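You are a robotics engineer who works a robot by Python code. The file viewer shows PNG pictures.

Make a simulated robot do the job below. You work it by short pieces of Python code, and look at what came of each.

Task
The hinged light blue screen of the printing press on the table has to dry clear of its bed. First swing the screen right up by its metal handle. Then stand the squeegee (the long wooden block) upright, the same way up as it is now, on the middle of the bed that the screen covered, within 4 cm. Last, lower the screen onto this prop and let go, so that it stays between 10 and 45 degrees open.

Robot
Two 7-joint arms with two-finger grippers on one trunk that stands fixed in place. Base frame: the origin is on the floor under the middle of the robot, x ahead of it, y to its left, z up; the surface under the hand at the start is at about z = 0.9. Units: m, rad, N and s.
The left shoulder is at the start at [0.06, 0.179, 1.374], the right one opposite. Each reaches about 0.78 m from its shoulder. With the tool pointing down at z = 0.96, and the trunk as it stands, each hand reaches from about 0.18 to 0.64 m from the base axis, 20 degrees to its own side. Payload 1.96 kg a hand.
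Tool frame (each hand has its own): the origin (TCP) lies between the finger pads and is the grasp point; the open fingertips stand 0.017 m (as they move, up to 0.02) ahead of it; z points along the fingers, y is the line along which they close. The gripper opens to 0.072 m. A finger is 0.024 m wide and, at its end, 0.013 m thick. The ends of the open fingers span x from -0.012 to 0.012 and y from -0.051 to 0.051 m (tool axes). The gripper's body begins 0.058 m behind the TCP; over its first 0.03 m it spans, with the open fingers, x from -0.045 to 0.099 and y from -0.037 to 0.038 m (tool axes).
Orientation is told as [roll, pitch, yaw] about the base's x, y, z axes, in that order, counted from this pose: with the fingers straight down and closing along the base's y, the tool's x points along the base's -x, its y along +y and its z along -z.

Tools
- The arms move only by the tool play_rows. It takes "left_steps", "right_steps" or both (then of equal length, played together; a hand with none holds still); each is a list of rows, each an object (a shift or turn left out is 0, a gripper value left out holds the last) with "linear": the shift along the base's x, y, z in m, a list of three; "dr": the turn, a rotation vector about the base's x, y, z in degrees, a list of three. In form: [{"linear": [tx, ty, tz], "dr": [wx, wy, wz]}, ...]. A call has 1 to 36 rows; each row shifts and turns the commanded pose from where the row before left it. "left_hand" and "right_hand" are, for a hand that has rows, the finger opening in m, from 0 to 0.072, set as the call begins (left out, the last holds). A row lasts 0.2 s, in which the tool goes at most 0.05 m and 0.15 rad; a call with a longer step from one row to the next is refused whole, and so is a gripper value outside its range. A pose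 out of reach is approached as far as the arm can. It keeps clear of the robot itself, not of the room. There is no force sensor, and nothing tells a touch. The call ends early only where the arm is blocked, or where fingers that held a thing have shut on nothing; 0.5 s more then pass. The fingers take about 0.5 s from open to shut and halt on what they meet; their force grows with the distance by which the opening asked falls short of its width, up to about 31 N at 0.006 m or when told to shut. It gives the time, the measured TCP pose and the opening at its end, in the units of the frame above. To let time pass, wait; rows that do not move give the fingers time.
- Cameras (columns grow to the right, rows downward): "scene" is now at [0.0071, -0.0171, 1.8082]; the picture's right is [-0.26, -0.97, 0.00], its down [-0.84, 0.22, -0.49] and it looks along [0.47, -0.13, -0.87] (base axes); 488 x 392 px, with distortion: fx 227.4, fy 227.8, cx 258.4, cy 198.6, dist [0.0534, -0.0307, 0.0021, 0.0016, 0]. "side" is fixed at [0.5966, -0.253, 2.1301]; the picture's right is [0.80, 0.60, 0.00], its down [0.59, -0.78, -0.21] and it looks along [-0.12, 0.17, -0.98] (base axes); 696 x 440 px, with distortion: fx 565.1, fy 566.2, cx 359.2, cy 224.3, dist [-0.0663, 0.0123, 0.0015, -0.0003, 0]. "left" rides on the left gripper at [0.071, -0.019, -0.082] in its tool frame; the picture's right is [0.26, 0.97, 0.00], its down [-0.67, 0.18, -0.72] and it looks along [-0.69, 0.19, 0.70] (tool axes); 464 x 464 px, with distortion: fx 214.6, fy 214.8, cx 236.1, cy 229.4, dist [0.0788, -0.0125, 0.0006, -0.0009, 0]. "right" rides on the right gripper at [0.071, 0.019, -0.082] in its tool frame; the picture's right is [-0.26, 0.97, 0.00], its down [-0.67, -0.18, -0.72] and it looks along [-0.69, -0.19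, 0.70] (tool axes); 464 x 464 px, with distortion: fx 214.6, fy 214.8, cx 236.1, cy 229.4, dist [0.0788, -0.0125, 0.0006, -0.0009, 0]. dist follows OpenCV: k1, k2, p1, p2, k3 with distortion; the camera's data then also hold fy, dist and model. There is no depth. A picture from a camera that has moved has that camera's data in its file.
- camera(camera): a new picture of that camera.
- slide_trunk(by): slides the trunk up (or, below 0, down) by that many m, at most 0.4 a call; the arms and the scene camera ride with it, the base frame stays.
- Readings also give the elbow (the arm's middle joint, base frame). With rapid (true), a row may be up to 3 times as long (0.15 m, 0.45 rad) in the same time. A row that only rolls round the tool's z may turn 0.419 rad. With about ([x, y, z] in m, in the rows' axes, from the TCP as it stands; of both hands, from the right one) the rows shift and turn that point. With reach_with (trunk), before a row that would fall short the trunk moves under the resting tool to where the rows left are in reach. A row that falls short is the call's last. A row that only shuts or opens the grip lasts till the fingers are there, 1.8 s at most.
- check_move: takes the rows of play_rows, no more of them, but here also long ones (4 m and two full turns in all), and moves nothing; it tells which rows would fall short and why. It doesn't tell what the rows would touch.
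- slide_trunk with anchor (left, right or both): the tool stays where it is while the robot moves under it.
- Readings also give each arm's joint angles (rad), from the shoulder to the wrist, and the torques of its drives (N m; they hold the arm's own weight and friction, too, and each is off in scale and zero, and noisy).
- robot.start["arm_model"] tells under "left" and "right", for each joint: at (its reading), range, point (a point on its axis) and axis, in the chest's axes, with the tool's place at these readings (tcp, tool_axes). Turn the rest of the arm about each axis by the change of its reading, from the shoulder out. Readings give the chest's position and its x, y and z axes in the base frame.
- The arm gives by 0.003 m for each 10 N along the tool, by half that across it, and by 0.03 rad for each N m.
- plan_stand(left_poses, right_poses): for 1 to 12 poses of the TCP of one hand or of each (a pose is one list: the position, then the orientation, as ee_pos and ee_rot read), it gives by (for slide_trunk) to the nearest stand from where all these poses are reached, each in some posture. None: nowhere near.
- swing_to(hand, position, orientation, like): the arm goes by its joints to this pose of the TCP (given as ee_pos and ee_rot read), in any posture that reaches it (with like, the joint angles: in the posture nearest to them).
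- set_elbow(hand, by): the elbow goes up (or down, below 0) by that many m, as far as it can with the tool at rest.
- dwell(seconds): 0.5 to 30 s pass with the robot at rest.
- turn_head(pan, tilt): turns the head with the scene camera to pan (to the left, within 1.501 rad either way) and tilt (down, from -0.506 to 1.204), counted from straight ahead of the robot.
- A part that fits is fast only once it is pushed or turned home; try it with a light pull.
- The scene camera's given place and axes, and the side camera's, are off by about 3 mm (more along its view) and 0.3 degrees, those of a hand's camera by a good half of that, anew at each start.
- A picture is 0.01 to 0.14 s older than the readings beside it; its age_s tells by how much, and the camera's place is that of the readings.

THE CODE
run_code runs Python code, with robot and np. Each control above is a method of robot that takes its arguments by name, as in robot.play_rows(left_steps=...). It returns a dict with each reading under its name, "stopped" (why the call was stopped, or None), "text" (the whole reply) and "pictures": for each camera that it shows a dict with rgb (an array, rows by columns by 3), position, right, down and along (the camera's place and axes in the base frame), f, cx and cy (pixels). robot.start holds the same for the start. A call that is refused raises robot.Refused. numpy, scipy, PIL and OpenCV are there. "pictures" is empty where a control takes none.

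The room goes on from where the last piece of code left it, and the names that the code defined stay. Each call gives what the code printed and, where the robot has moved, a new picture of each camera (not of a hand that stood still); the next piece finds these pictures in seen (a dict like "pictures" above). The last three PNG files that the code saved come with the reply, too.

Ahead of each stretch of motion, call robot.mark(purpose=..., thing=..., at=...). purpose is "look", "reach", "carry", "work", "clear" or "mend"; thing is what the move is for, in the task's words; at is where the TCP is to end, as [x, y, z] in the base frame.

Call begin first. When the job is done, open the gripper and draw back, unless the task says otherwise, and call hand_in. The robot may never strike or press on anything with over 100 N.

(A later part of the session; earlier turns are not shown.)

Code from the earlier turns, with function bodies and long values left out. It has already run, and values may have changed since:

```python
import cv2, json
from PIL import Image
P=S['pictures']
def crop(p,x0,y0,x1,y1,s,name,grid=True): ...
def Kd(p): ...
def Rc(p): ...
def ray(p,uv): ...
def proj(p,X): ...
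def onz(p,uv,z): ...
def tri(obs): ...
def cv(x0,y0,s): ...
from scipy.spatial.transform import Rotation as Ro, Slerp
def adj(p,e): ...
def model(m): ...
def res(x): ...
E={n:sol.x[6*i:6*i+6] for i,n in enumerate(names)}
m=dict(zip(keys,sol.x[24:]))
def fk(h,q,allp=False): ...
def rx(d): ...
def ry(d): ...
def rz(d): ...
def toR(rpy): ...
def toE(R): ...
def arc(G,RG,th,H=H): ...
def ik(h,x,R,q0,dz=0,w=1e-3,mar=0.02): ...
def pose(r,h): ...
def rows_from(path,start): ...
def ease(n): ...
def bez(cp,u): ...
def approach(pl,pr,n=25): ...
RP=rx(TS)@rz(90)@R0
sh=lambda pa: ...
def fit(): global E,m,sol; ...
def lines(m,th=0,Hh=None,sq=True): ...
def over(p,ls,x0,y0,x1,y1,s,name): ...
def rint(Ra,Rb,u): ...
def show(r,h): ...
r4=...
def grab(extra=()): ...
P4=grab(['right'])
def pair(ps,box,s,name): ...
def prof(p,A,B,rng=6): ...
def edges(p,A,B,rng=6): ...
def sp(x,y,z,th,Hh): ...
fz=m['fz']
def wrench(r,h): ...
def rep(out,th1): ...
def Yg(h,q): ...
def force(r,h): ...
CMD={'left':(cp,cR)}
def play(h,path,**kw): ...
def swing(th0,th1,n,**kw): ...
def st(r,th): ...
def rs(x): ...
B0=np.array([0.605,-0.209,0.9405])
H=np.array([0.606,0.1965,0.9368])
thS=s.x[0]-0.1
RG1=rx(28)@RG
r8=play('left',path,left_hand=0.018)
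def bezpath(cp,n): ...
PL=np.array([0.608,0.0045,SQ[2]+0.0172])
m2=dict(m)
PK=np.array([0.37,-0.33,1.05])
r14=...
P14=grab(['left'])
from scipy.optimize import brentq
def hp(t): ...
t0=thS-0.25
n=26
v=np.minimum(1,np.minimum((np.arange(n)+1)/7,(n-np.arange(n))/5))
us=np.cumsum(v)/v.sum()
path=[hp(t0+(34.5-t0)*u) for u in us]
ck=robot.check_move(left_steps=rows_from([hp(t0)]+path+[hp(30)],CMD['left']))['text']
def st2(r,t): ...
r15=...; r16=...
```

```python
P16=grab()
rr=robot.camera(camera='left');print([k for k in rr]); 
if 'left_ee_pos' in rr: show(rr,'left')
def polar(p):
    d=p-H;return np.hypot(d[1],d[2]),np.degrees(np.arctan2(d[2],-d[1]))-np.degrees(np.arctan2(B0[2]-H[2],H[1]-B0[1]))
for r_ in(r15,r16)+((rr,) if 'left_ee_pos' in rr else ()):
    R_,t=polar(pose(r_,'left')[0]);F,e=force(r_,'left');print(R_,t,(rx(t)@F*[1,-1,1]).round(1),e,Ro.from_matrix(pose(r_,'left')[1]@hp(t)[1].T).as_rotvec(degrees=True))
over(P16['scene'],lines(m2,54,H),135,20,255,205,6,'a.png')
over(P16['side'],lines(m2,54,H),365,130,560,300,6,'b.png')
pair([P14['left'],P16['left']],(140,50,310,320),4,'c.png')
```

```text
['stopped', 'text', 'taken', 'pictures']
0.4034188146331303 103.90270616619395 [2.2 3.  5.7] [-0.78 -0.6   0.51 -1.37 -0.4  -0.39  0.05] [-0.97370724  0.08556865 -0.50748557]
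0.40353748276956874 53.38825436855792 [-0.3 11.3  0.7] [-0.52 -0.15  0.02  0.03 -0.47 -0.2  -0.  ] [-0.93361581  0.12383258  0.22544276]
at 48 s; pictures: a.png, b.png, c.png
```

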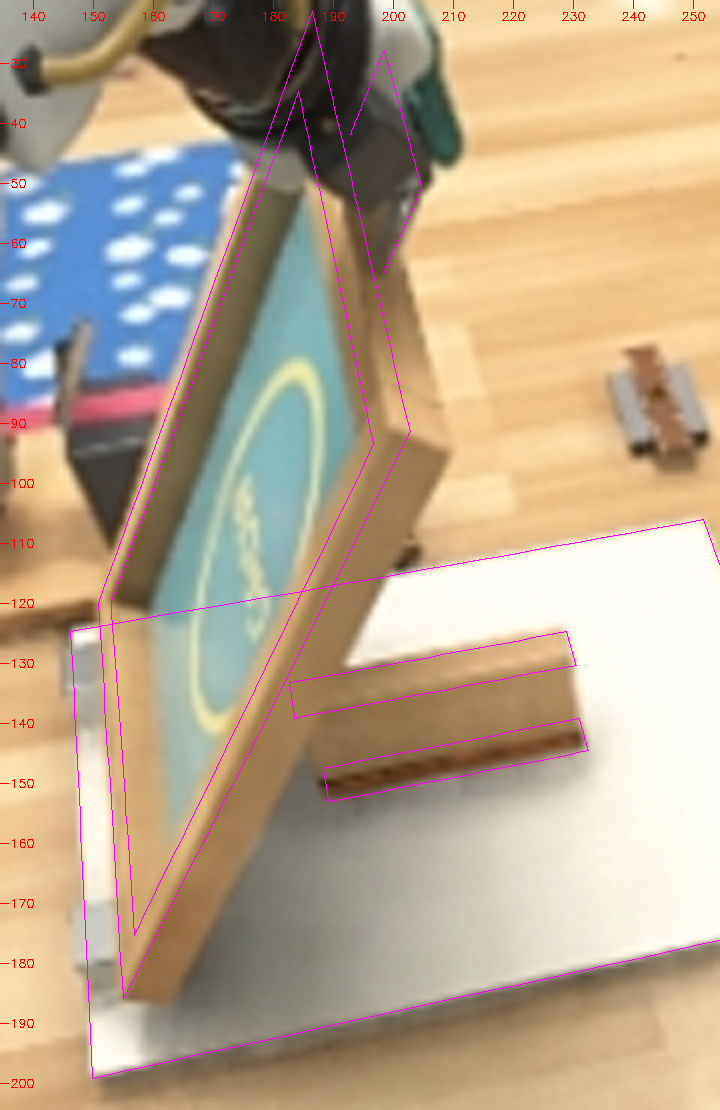

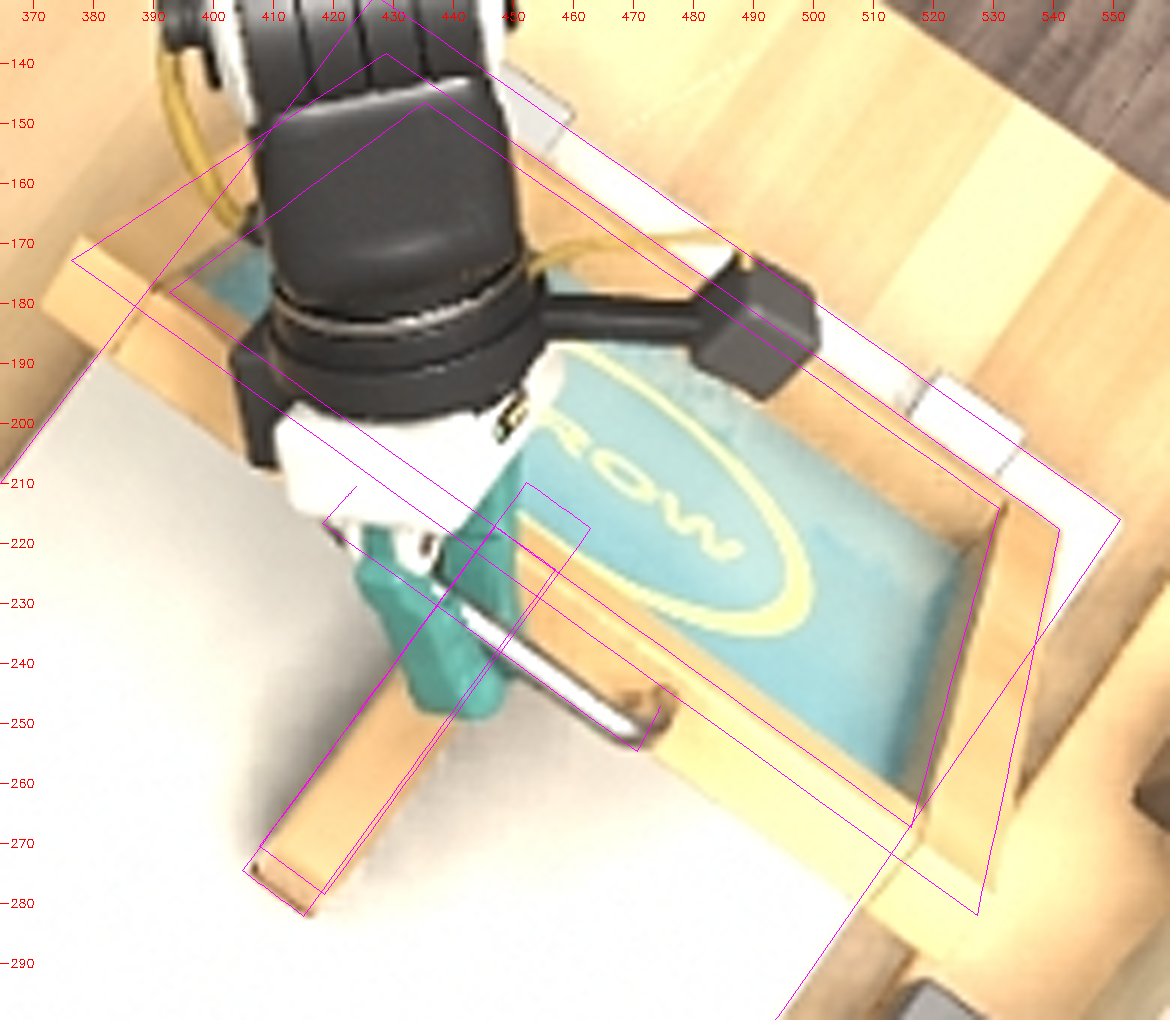

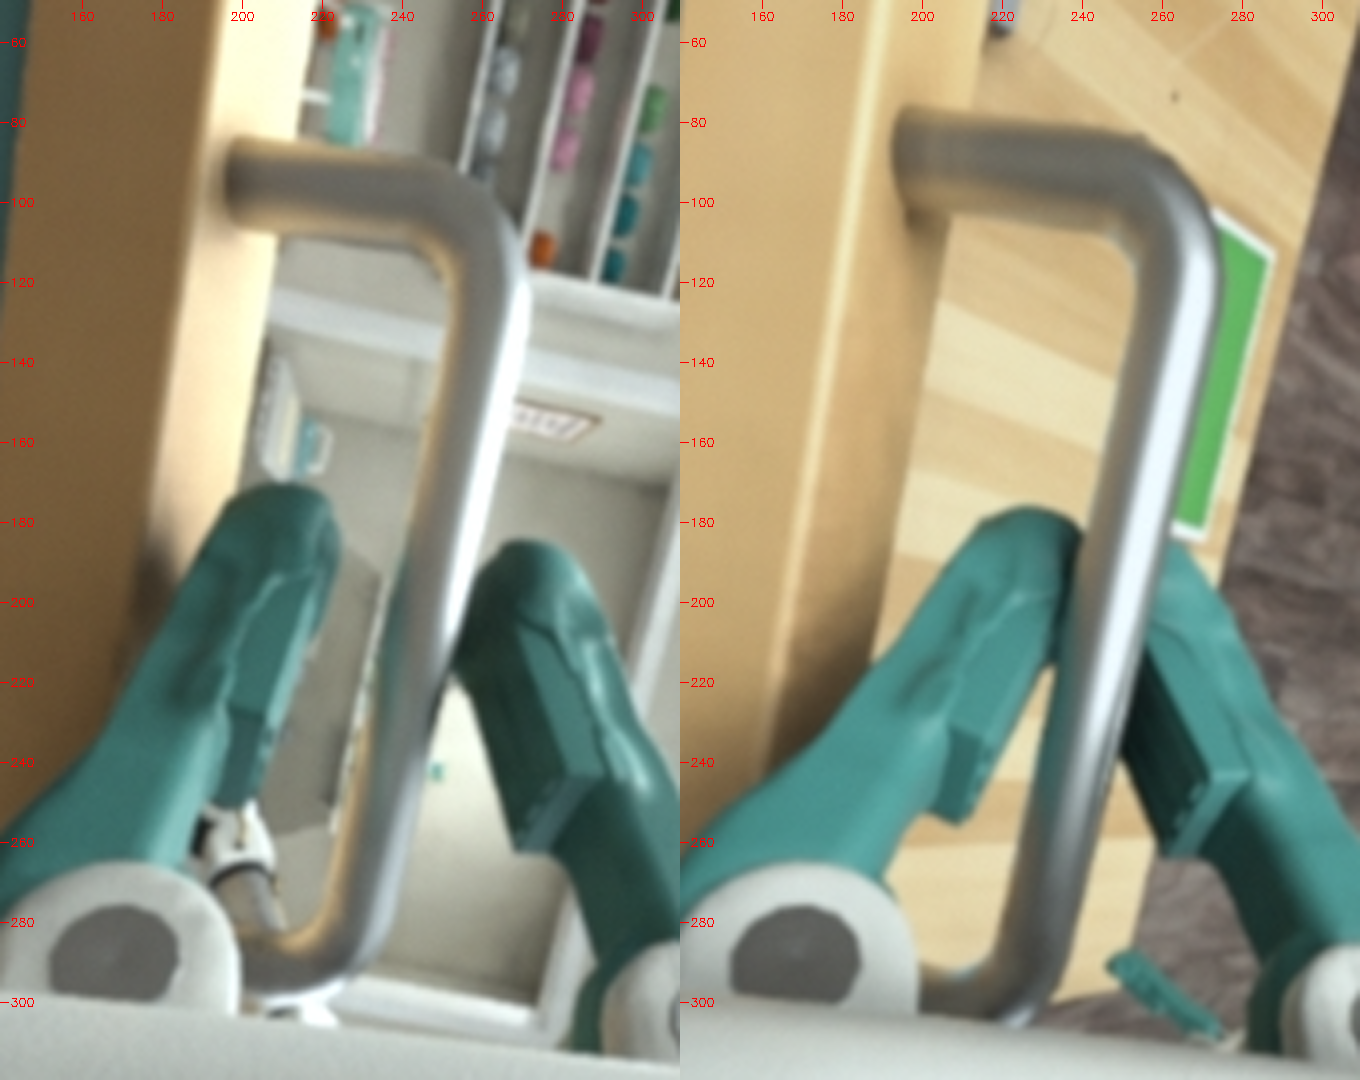

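```python
def hq(t,rad=0.4015): return arc(np.array([0.6062,H[1]-rad,B0[2]]),RG1,t,H)
t0=53.39
n=11;v=np.minimum(1,np.minimum((np.arange(n)+1)/3,(n-np.arange(n))/5));us=np.cumsum(v)/v.sum()
path=[hq(t0+(32.6-t0)*u) for u in us]
ck=robot.check_move(left_steps=rows_from(path+[hq(28)],CMD['left']))['text'];print(ck)
def st3(r):
    R_,t=polar(pose(r,'left')[0]);F,e=force(r,'left');F=rx(t)@F*[1,-1,1];print(r['stopped'],'radius',round(R_,4),'angle',round(t,2),'F',F.round(1),r['left_opening']);return F
if ck.startswith('every'):
    robot.mark(purpose="work",thing="screen, lowered by its metal handle onto the squeegee",at=[float(v) for v in hq(31)[0]])
    r17=play('left',path);st3(r17)
```

```text
every row is in reach
None radius 0.4037 angle 32.75 F [ 2.2  9.4 -2.2] 0.0
at 50 s; pictures: scene, left, side
```

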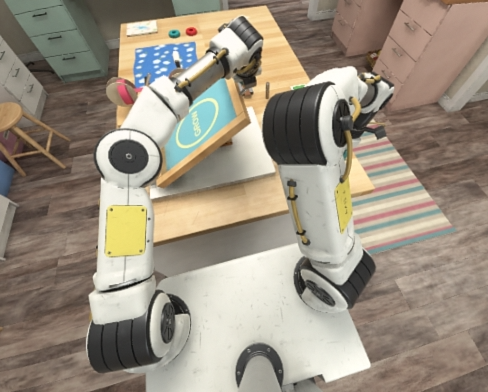

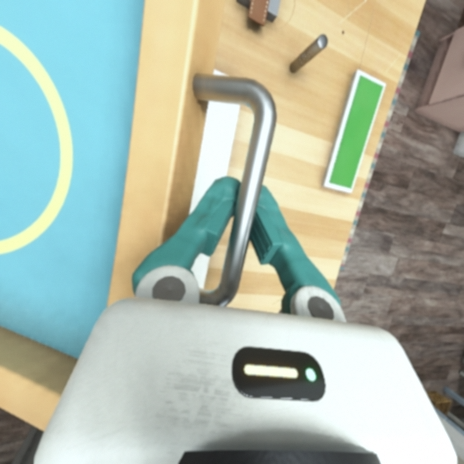

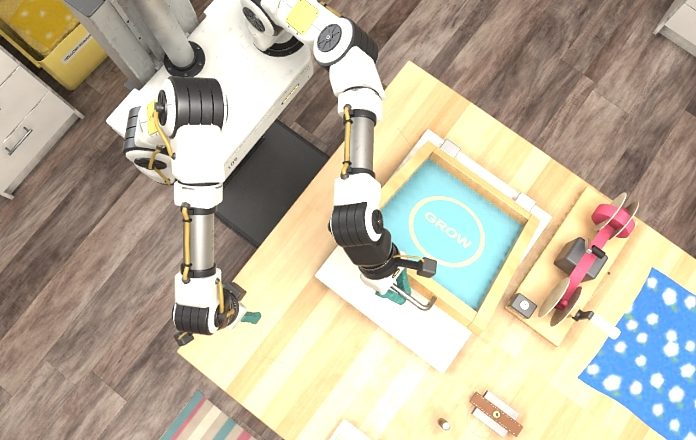

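```python
P17=grab()
r18=play('left',[hq(32.3,0.4005),hq(32.05,0.3995)]);st3(r18)
Q={k:robot.camera(camera=k)['pictures'][k] for k in('scene','side','left')}
for k in Q:Q[k]['name']=k
P18=Q
def ang(p):
    y=m['cy']-m['il']
    return edges(p,sp(.68,y,fz,34,H),sp(.72,y,fz,34,H),10)[0]
print(ang(P17['side']),ang(P18['side']))
pair([P16['left'],P17['left'],P18['left']],(160,50,310,320),3,'c.png')
pair([P14['scene'],P17['scene'],P18['scene']],(205,100,260,160),8,'a.png')
```

```text
None radius 0.4022 angle 32.18 F [ 0.8  5.8 -1.5] 0.0
[(np.float64(-9.6), np.float64(3.6)), (np.float64(1.4), np.float64(6.0))] [(np.float64(-9.7), np.float64(3.6)), (np.float64(1.4), np.float64(6.1))]
at 51 s; pictures: scene, left, side, c.png, a.png
```

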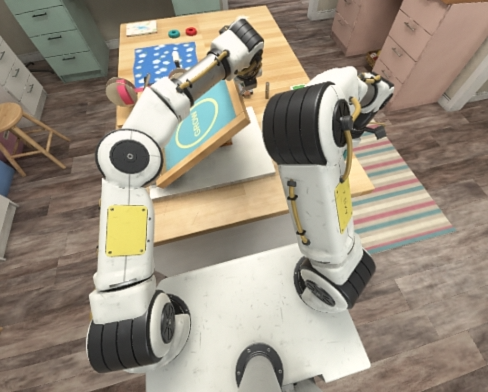

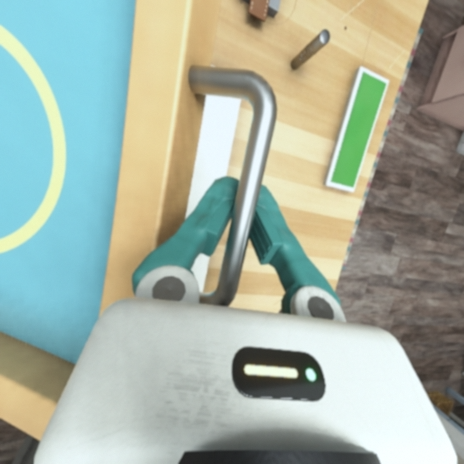

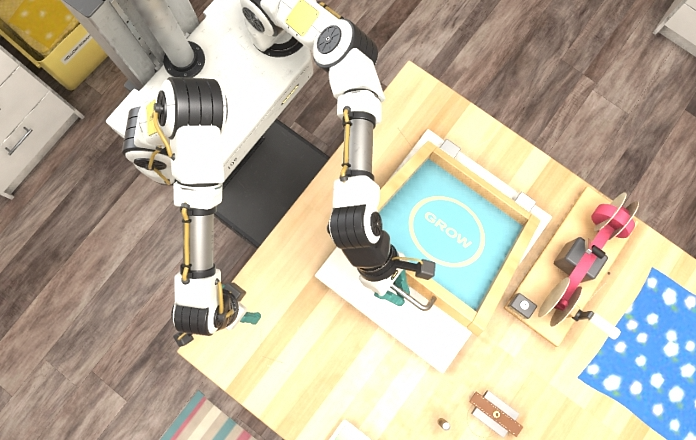

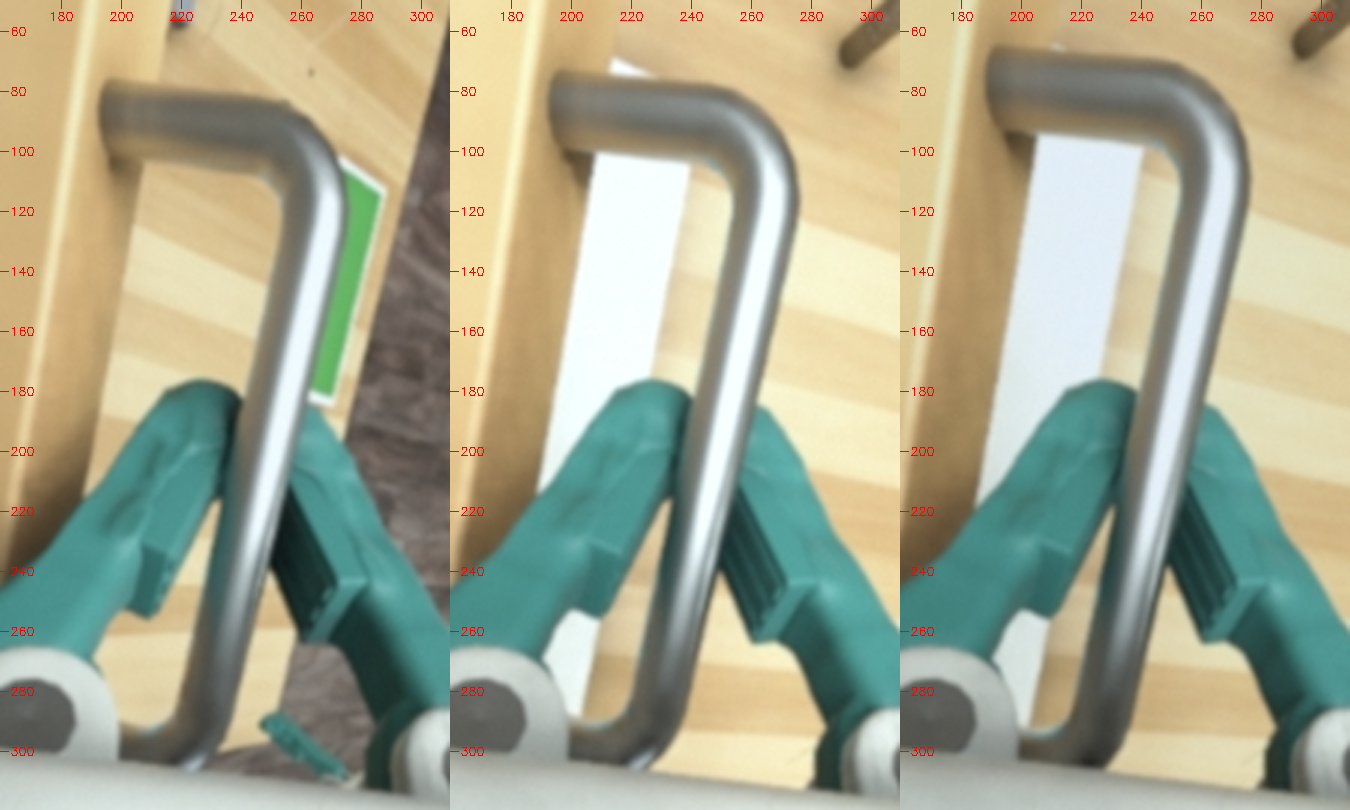

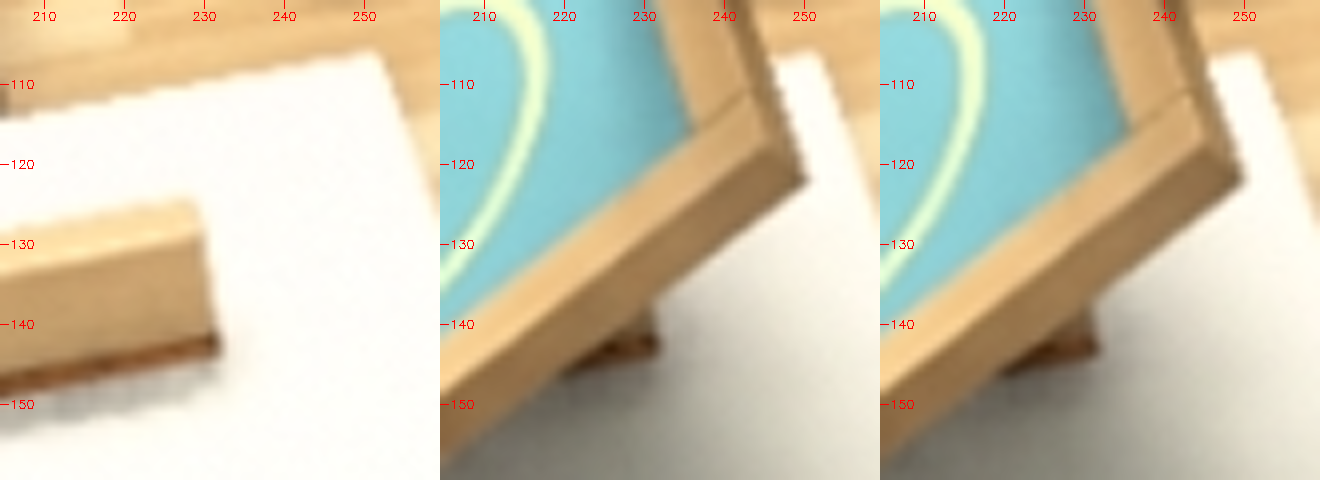

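```python
RE=CMD['left'][1]
END=hq(34.3,0.4045)[0]-RE[:,2]*0.075+[-0.05,0.03,0.02]
robot.mark(purpose="clear",thing="metal handle of the screen",at=[float(v) for v in END])
r19=play('left',[CMD['left']],left_hand=0.020);st3(r19);show(r19,'left');print(END)
```

```text
None radius 0.4007 angle 31.96 F [-0.5 -0.9  2.5] 0.0198
None {'ee_pos': [0.6047, -0.1415, 1.152], 'ee_rot': [0.187, 0.616, -3.034], 'opening': 0.0198, 'joint angles': [-0.105, 1.014, 1.22, 0.927, 1.756, -1.192, 1.079], 'joint torques': [0.92, -14.4, 5.28, -4.85, -0.5, 0.07, 0.03], 'elbow': [0.2903, 0.121, 1.2562]} [0.0025, -0.0017, 1.124]
[ 0.51211611 -0.09602756  1.24772379]
at 53 s; pictures: scene, left, side
```

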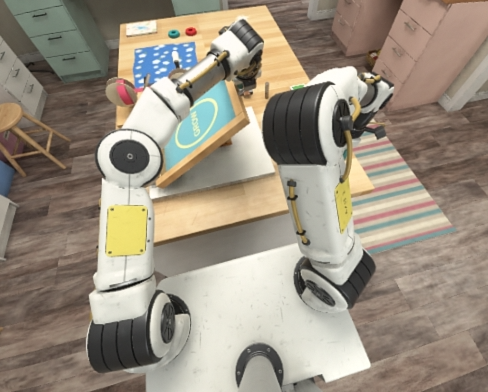

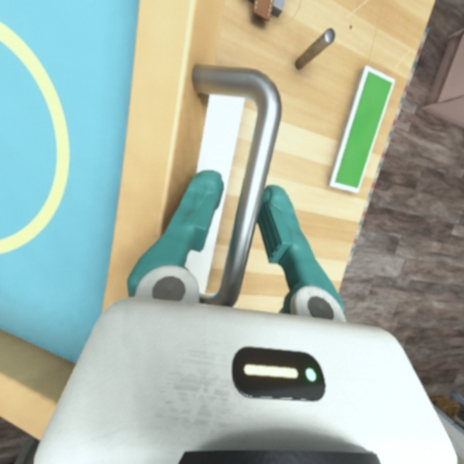

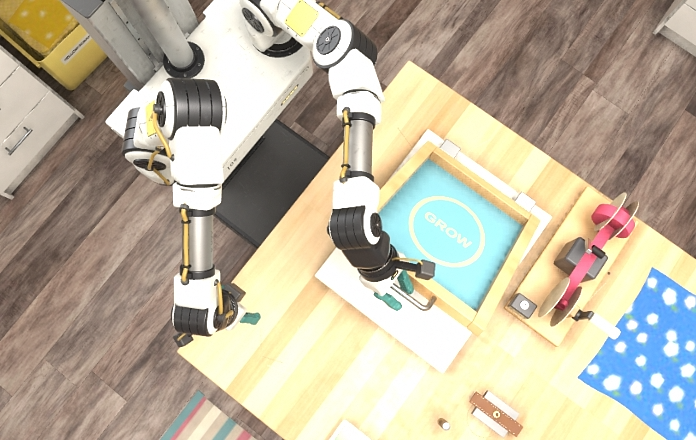

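```python
P19=grab()
print(ang(P19['side']))
def barpos(p,uvs,t):
    q=adj(p,E['left']);n=rx(-t)@[0,0,1.];o0=sp(.6,-.209,.939,t,H);out=[]
    for uv in uvs:
        o_,v_=ray(q,uv);out.append(o_+v_*((o0-o_)@n)/(v_@n))
    return np.array(out)
b0=barpos(P4['left'],[(256,140),(234,250)],0);p,R=pose(r4,'left');print('first grip, tool frame',((b0-p)@R).round(4))
b1=barpos(P19['left'],[(266.5,130),(239,260)],34.4);p,R=pose(r19,'left');print(b1,'now',((b1-p)@R).round(4))
crop(P19['left'],160,50,320,320,4,'a.png')
```

```text
[(np.float64(-9.7), np.float64(3.5)), (np.float64(1.4), np.float64(6.1))]
first grip, tool frame [[ 0.0291  0.0007  0.0249]
 [-0.0178  0.0018 -0.009 ]]
[[ 0.64280581 -0.13928288  1.16938163]
 [ 0.58710331 -0.1398636   1.16977926]] now [[ 0.0412  0.0004  0.0081]
 [-0.0039  0.0011 -0.0247]]
at 53 s; pictures: a.png
```

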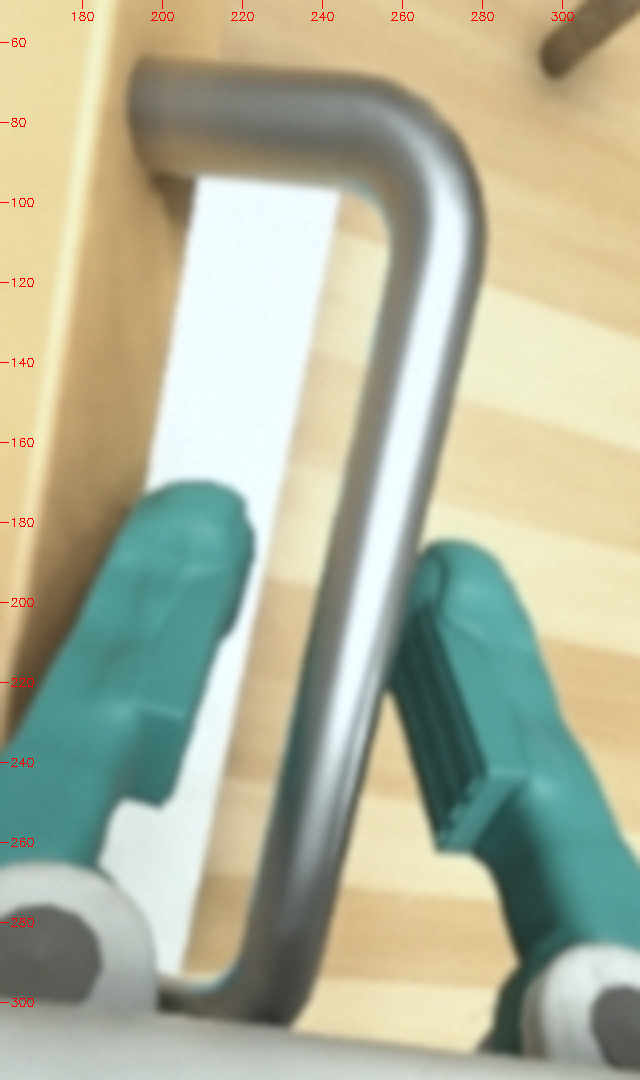

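```python
p0,RE=CMD['left'];Rm=pose(r19,'left')[1]
d=np.array([-0.3,0,1.]);d-=Rm[:,1]*(d@Rm[:,1]);d/=d[2]
p1=p0+d*0.066;END=np.array([0.49,-0.05,1.28])
pa=[(p0+d*s,RE) for s in(0.006,0.017,0.032,0.049,0.066)]
pb=[(x,RE) for x,e in bezpath([p1,p1+d*0.045,END],7)]
ck=robot.check_move(left_steps=rows_from(pa+pb,CMD['left']))['text'];print(d,ck)
if ck.startswith('every'):
    robot.mark(purpose="clear",thing="metal handle of the screen",at=[float(v) for v in END])
    r20=play('left',pa);print(r20['stopped'])
    if r20['stopped'] is None:
        r21=play('left',pb,left_hand=0.072);show(r21,'left')
```

```text
[-0.3068892   0.15391626  1.        ] every row is in reach
None
None {'ee_pos': [0.4889, -0.0494, 1.2794], 'ee_rot': [0.185, 0.621, -3.031], 'opening': 0.0715, 'joint angles': [0.541, 0.588, 1.667, 1.433, 2.068, -1.3, 1.108], 'joint torques': [-0.46, -7.12, 5.56, -5.93, -0.5, 0.54, 0.06], 'elbow': [0.2026, 0.2243, 1.3513]} [0.002, -0.0005, 1.1249]
at 56 s; pictures: scene, left, side
```

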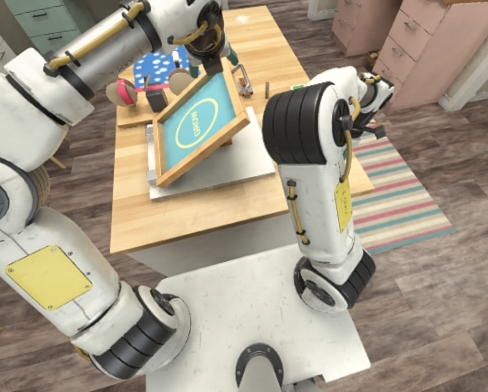

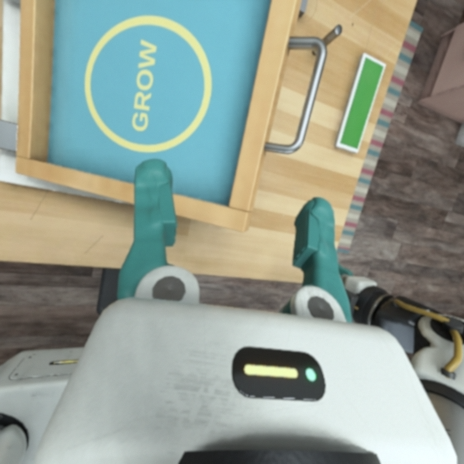

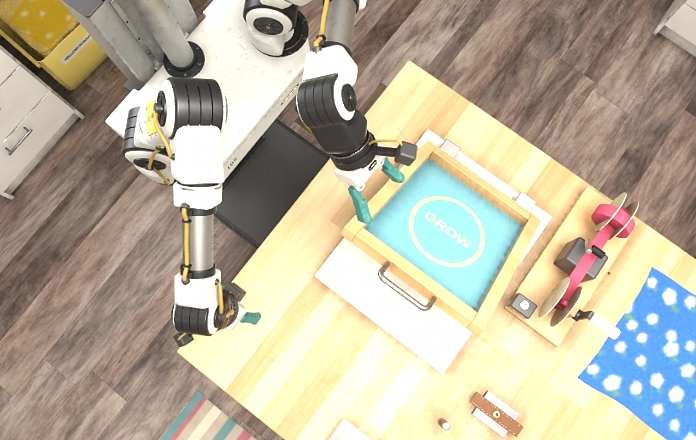

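```python
P21=grab()
robot.dwell(seconds=4)
Q={k:robot.camera(camera=k)['pictures'][k] for k in('scene','side')}
for k in Q:Q[k]['name']=k
print(ang(P21['side']),ang(Q['side']))
over(Q['scene'],lines(m2,34.4,H),135,50,285,205,7,'a.png')
pair([P14['scene'],Q['scene']],(205,100,260,160),8,'b.png')
df=np.abs(cv2.GaussianBlur(Q['side']['rgb'],(3,3),0).astype(int)-cv2.GaussianBlur(P['side']['rgb'],(3,3),0)).max(2)
Image.fromarray(np.clip(df*3,0,255).astype('uint8')).save('c.png')
```

```text
[(np.float64(-9.7), np.float64(3.3)), (np.float64(1.4), np.float64(6.1))] [(np.float64(-9.7), np.float64(3.2)), (np.float64(1.4), np.float64(6.1))]
at 60 s; pictures: scene, side, a.png, b.png, c.png
```

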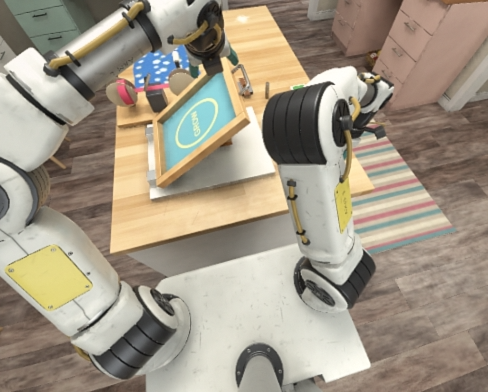

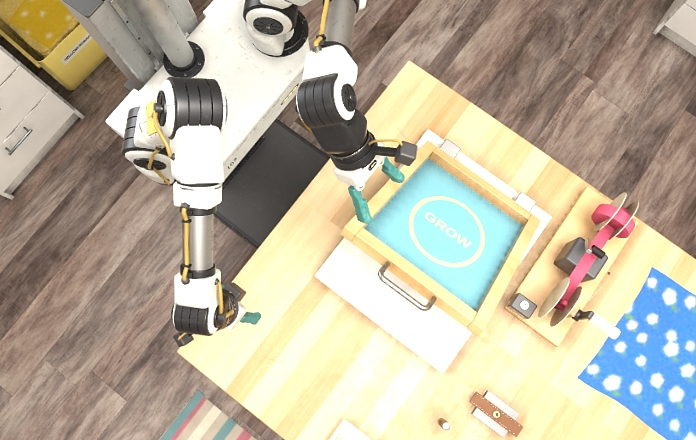

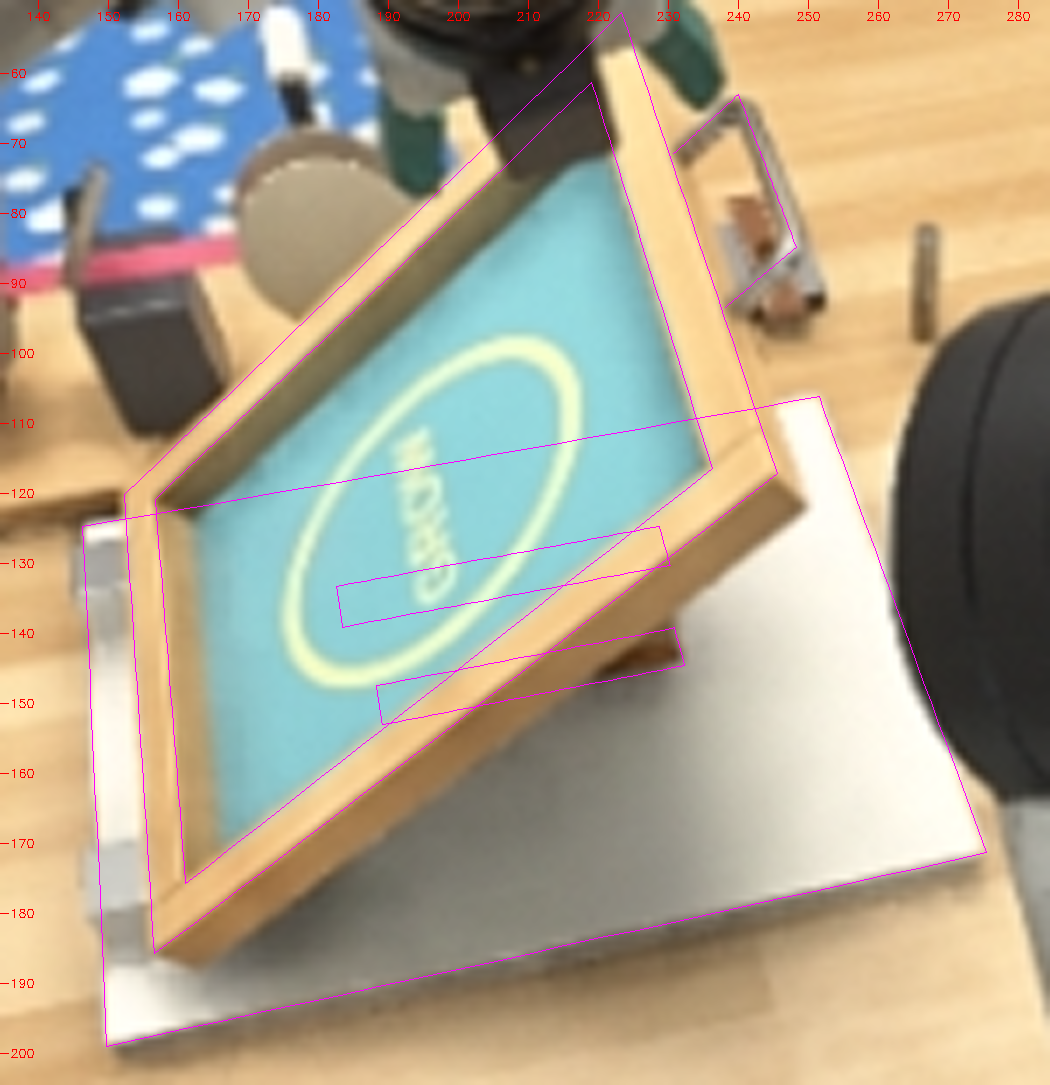

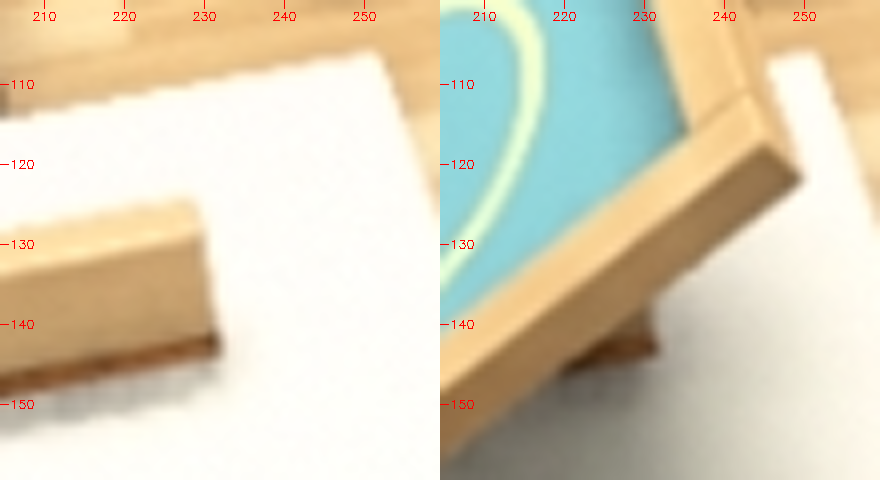

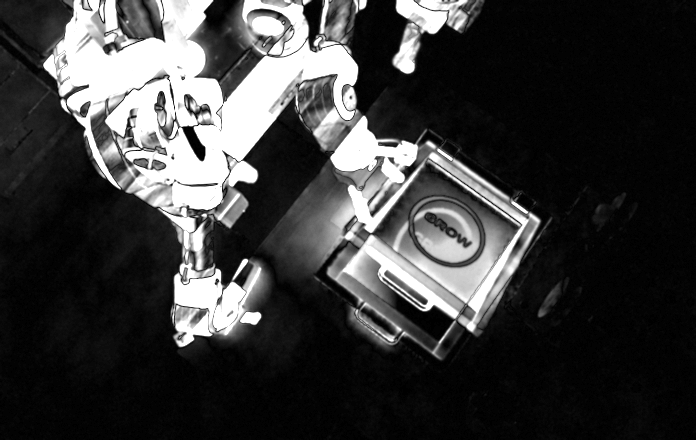

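Request:
hand_in()

```text
Handed in.
```

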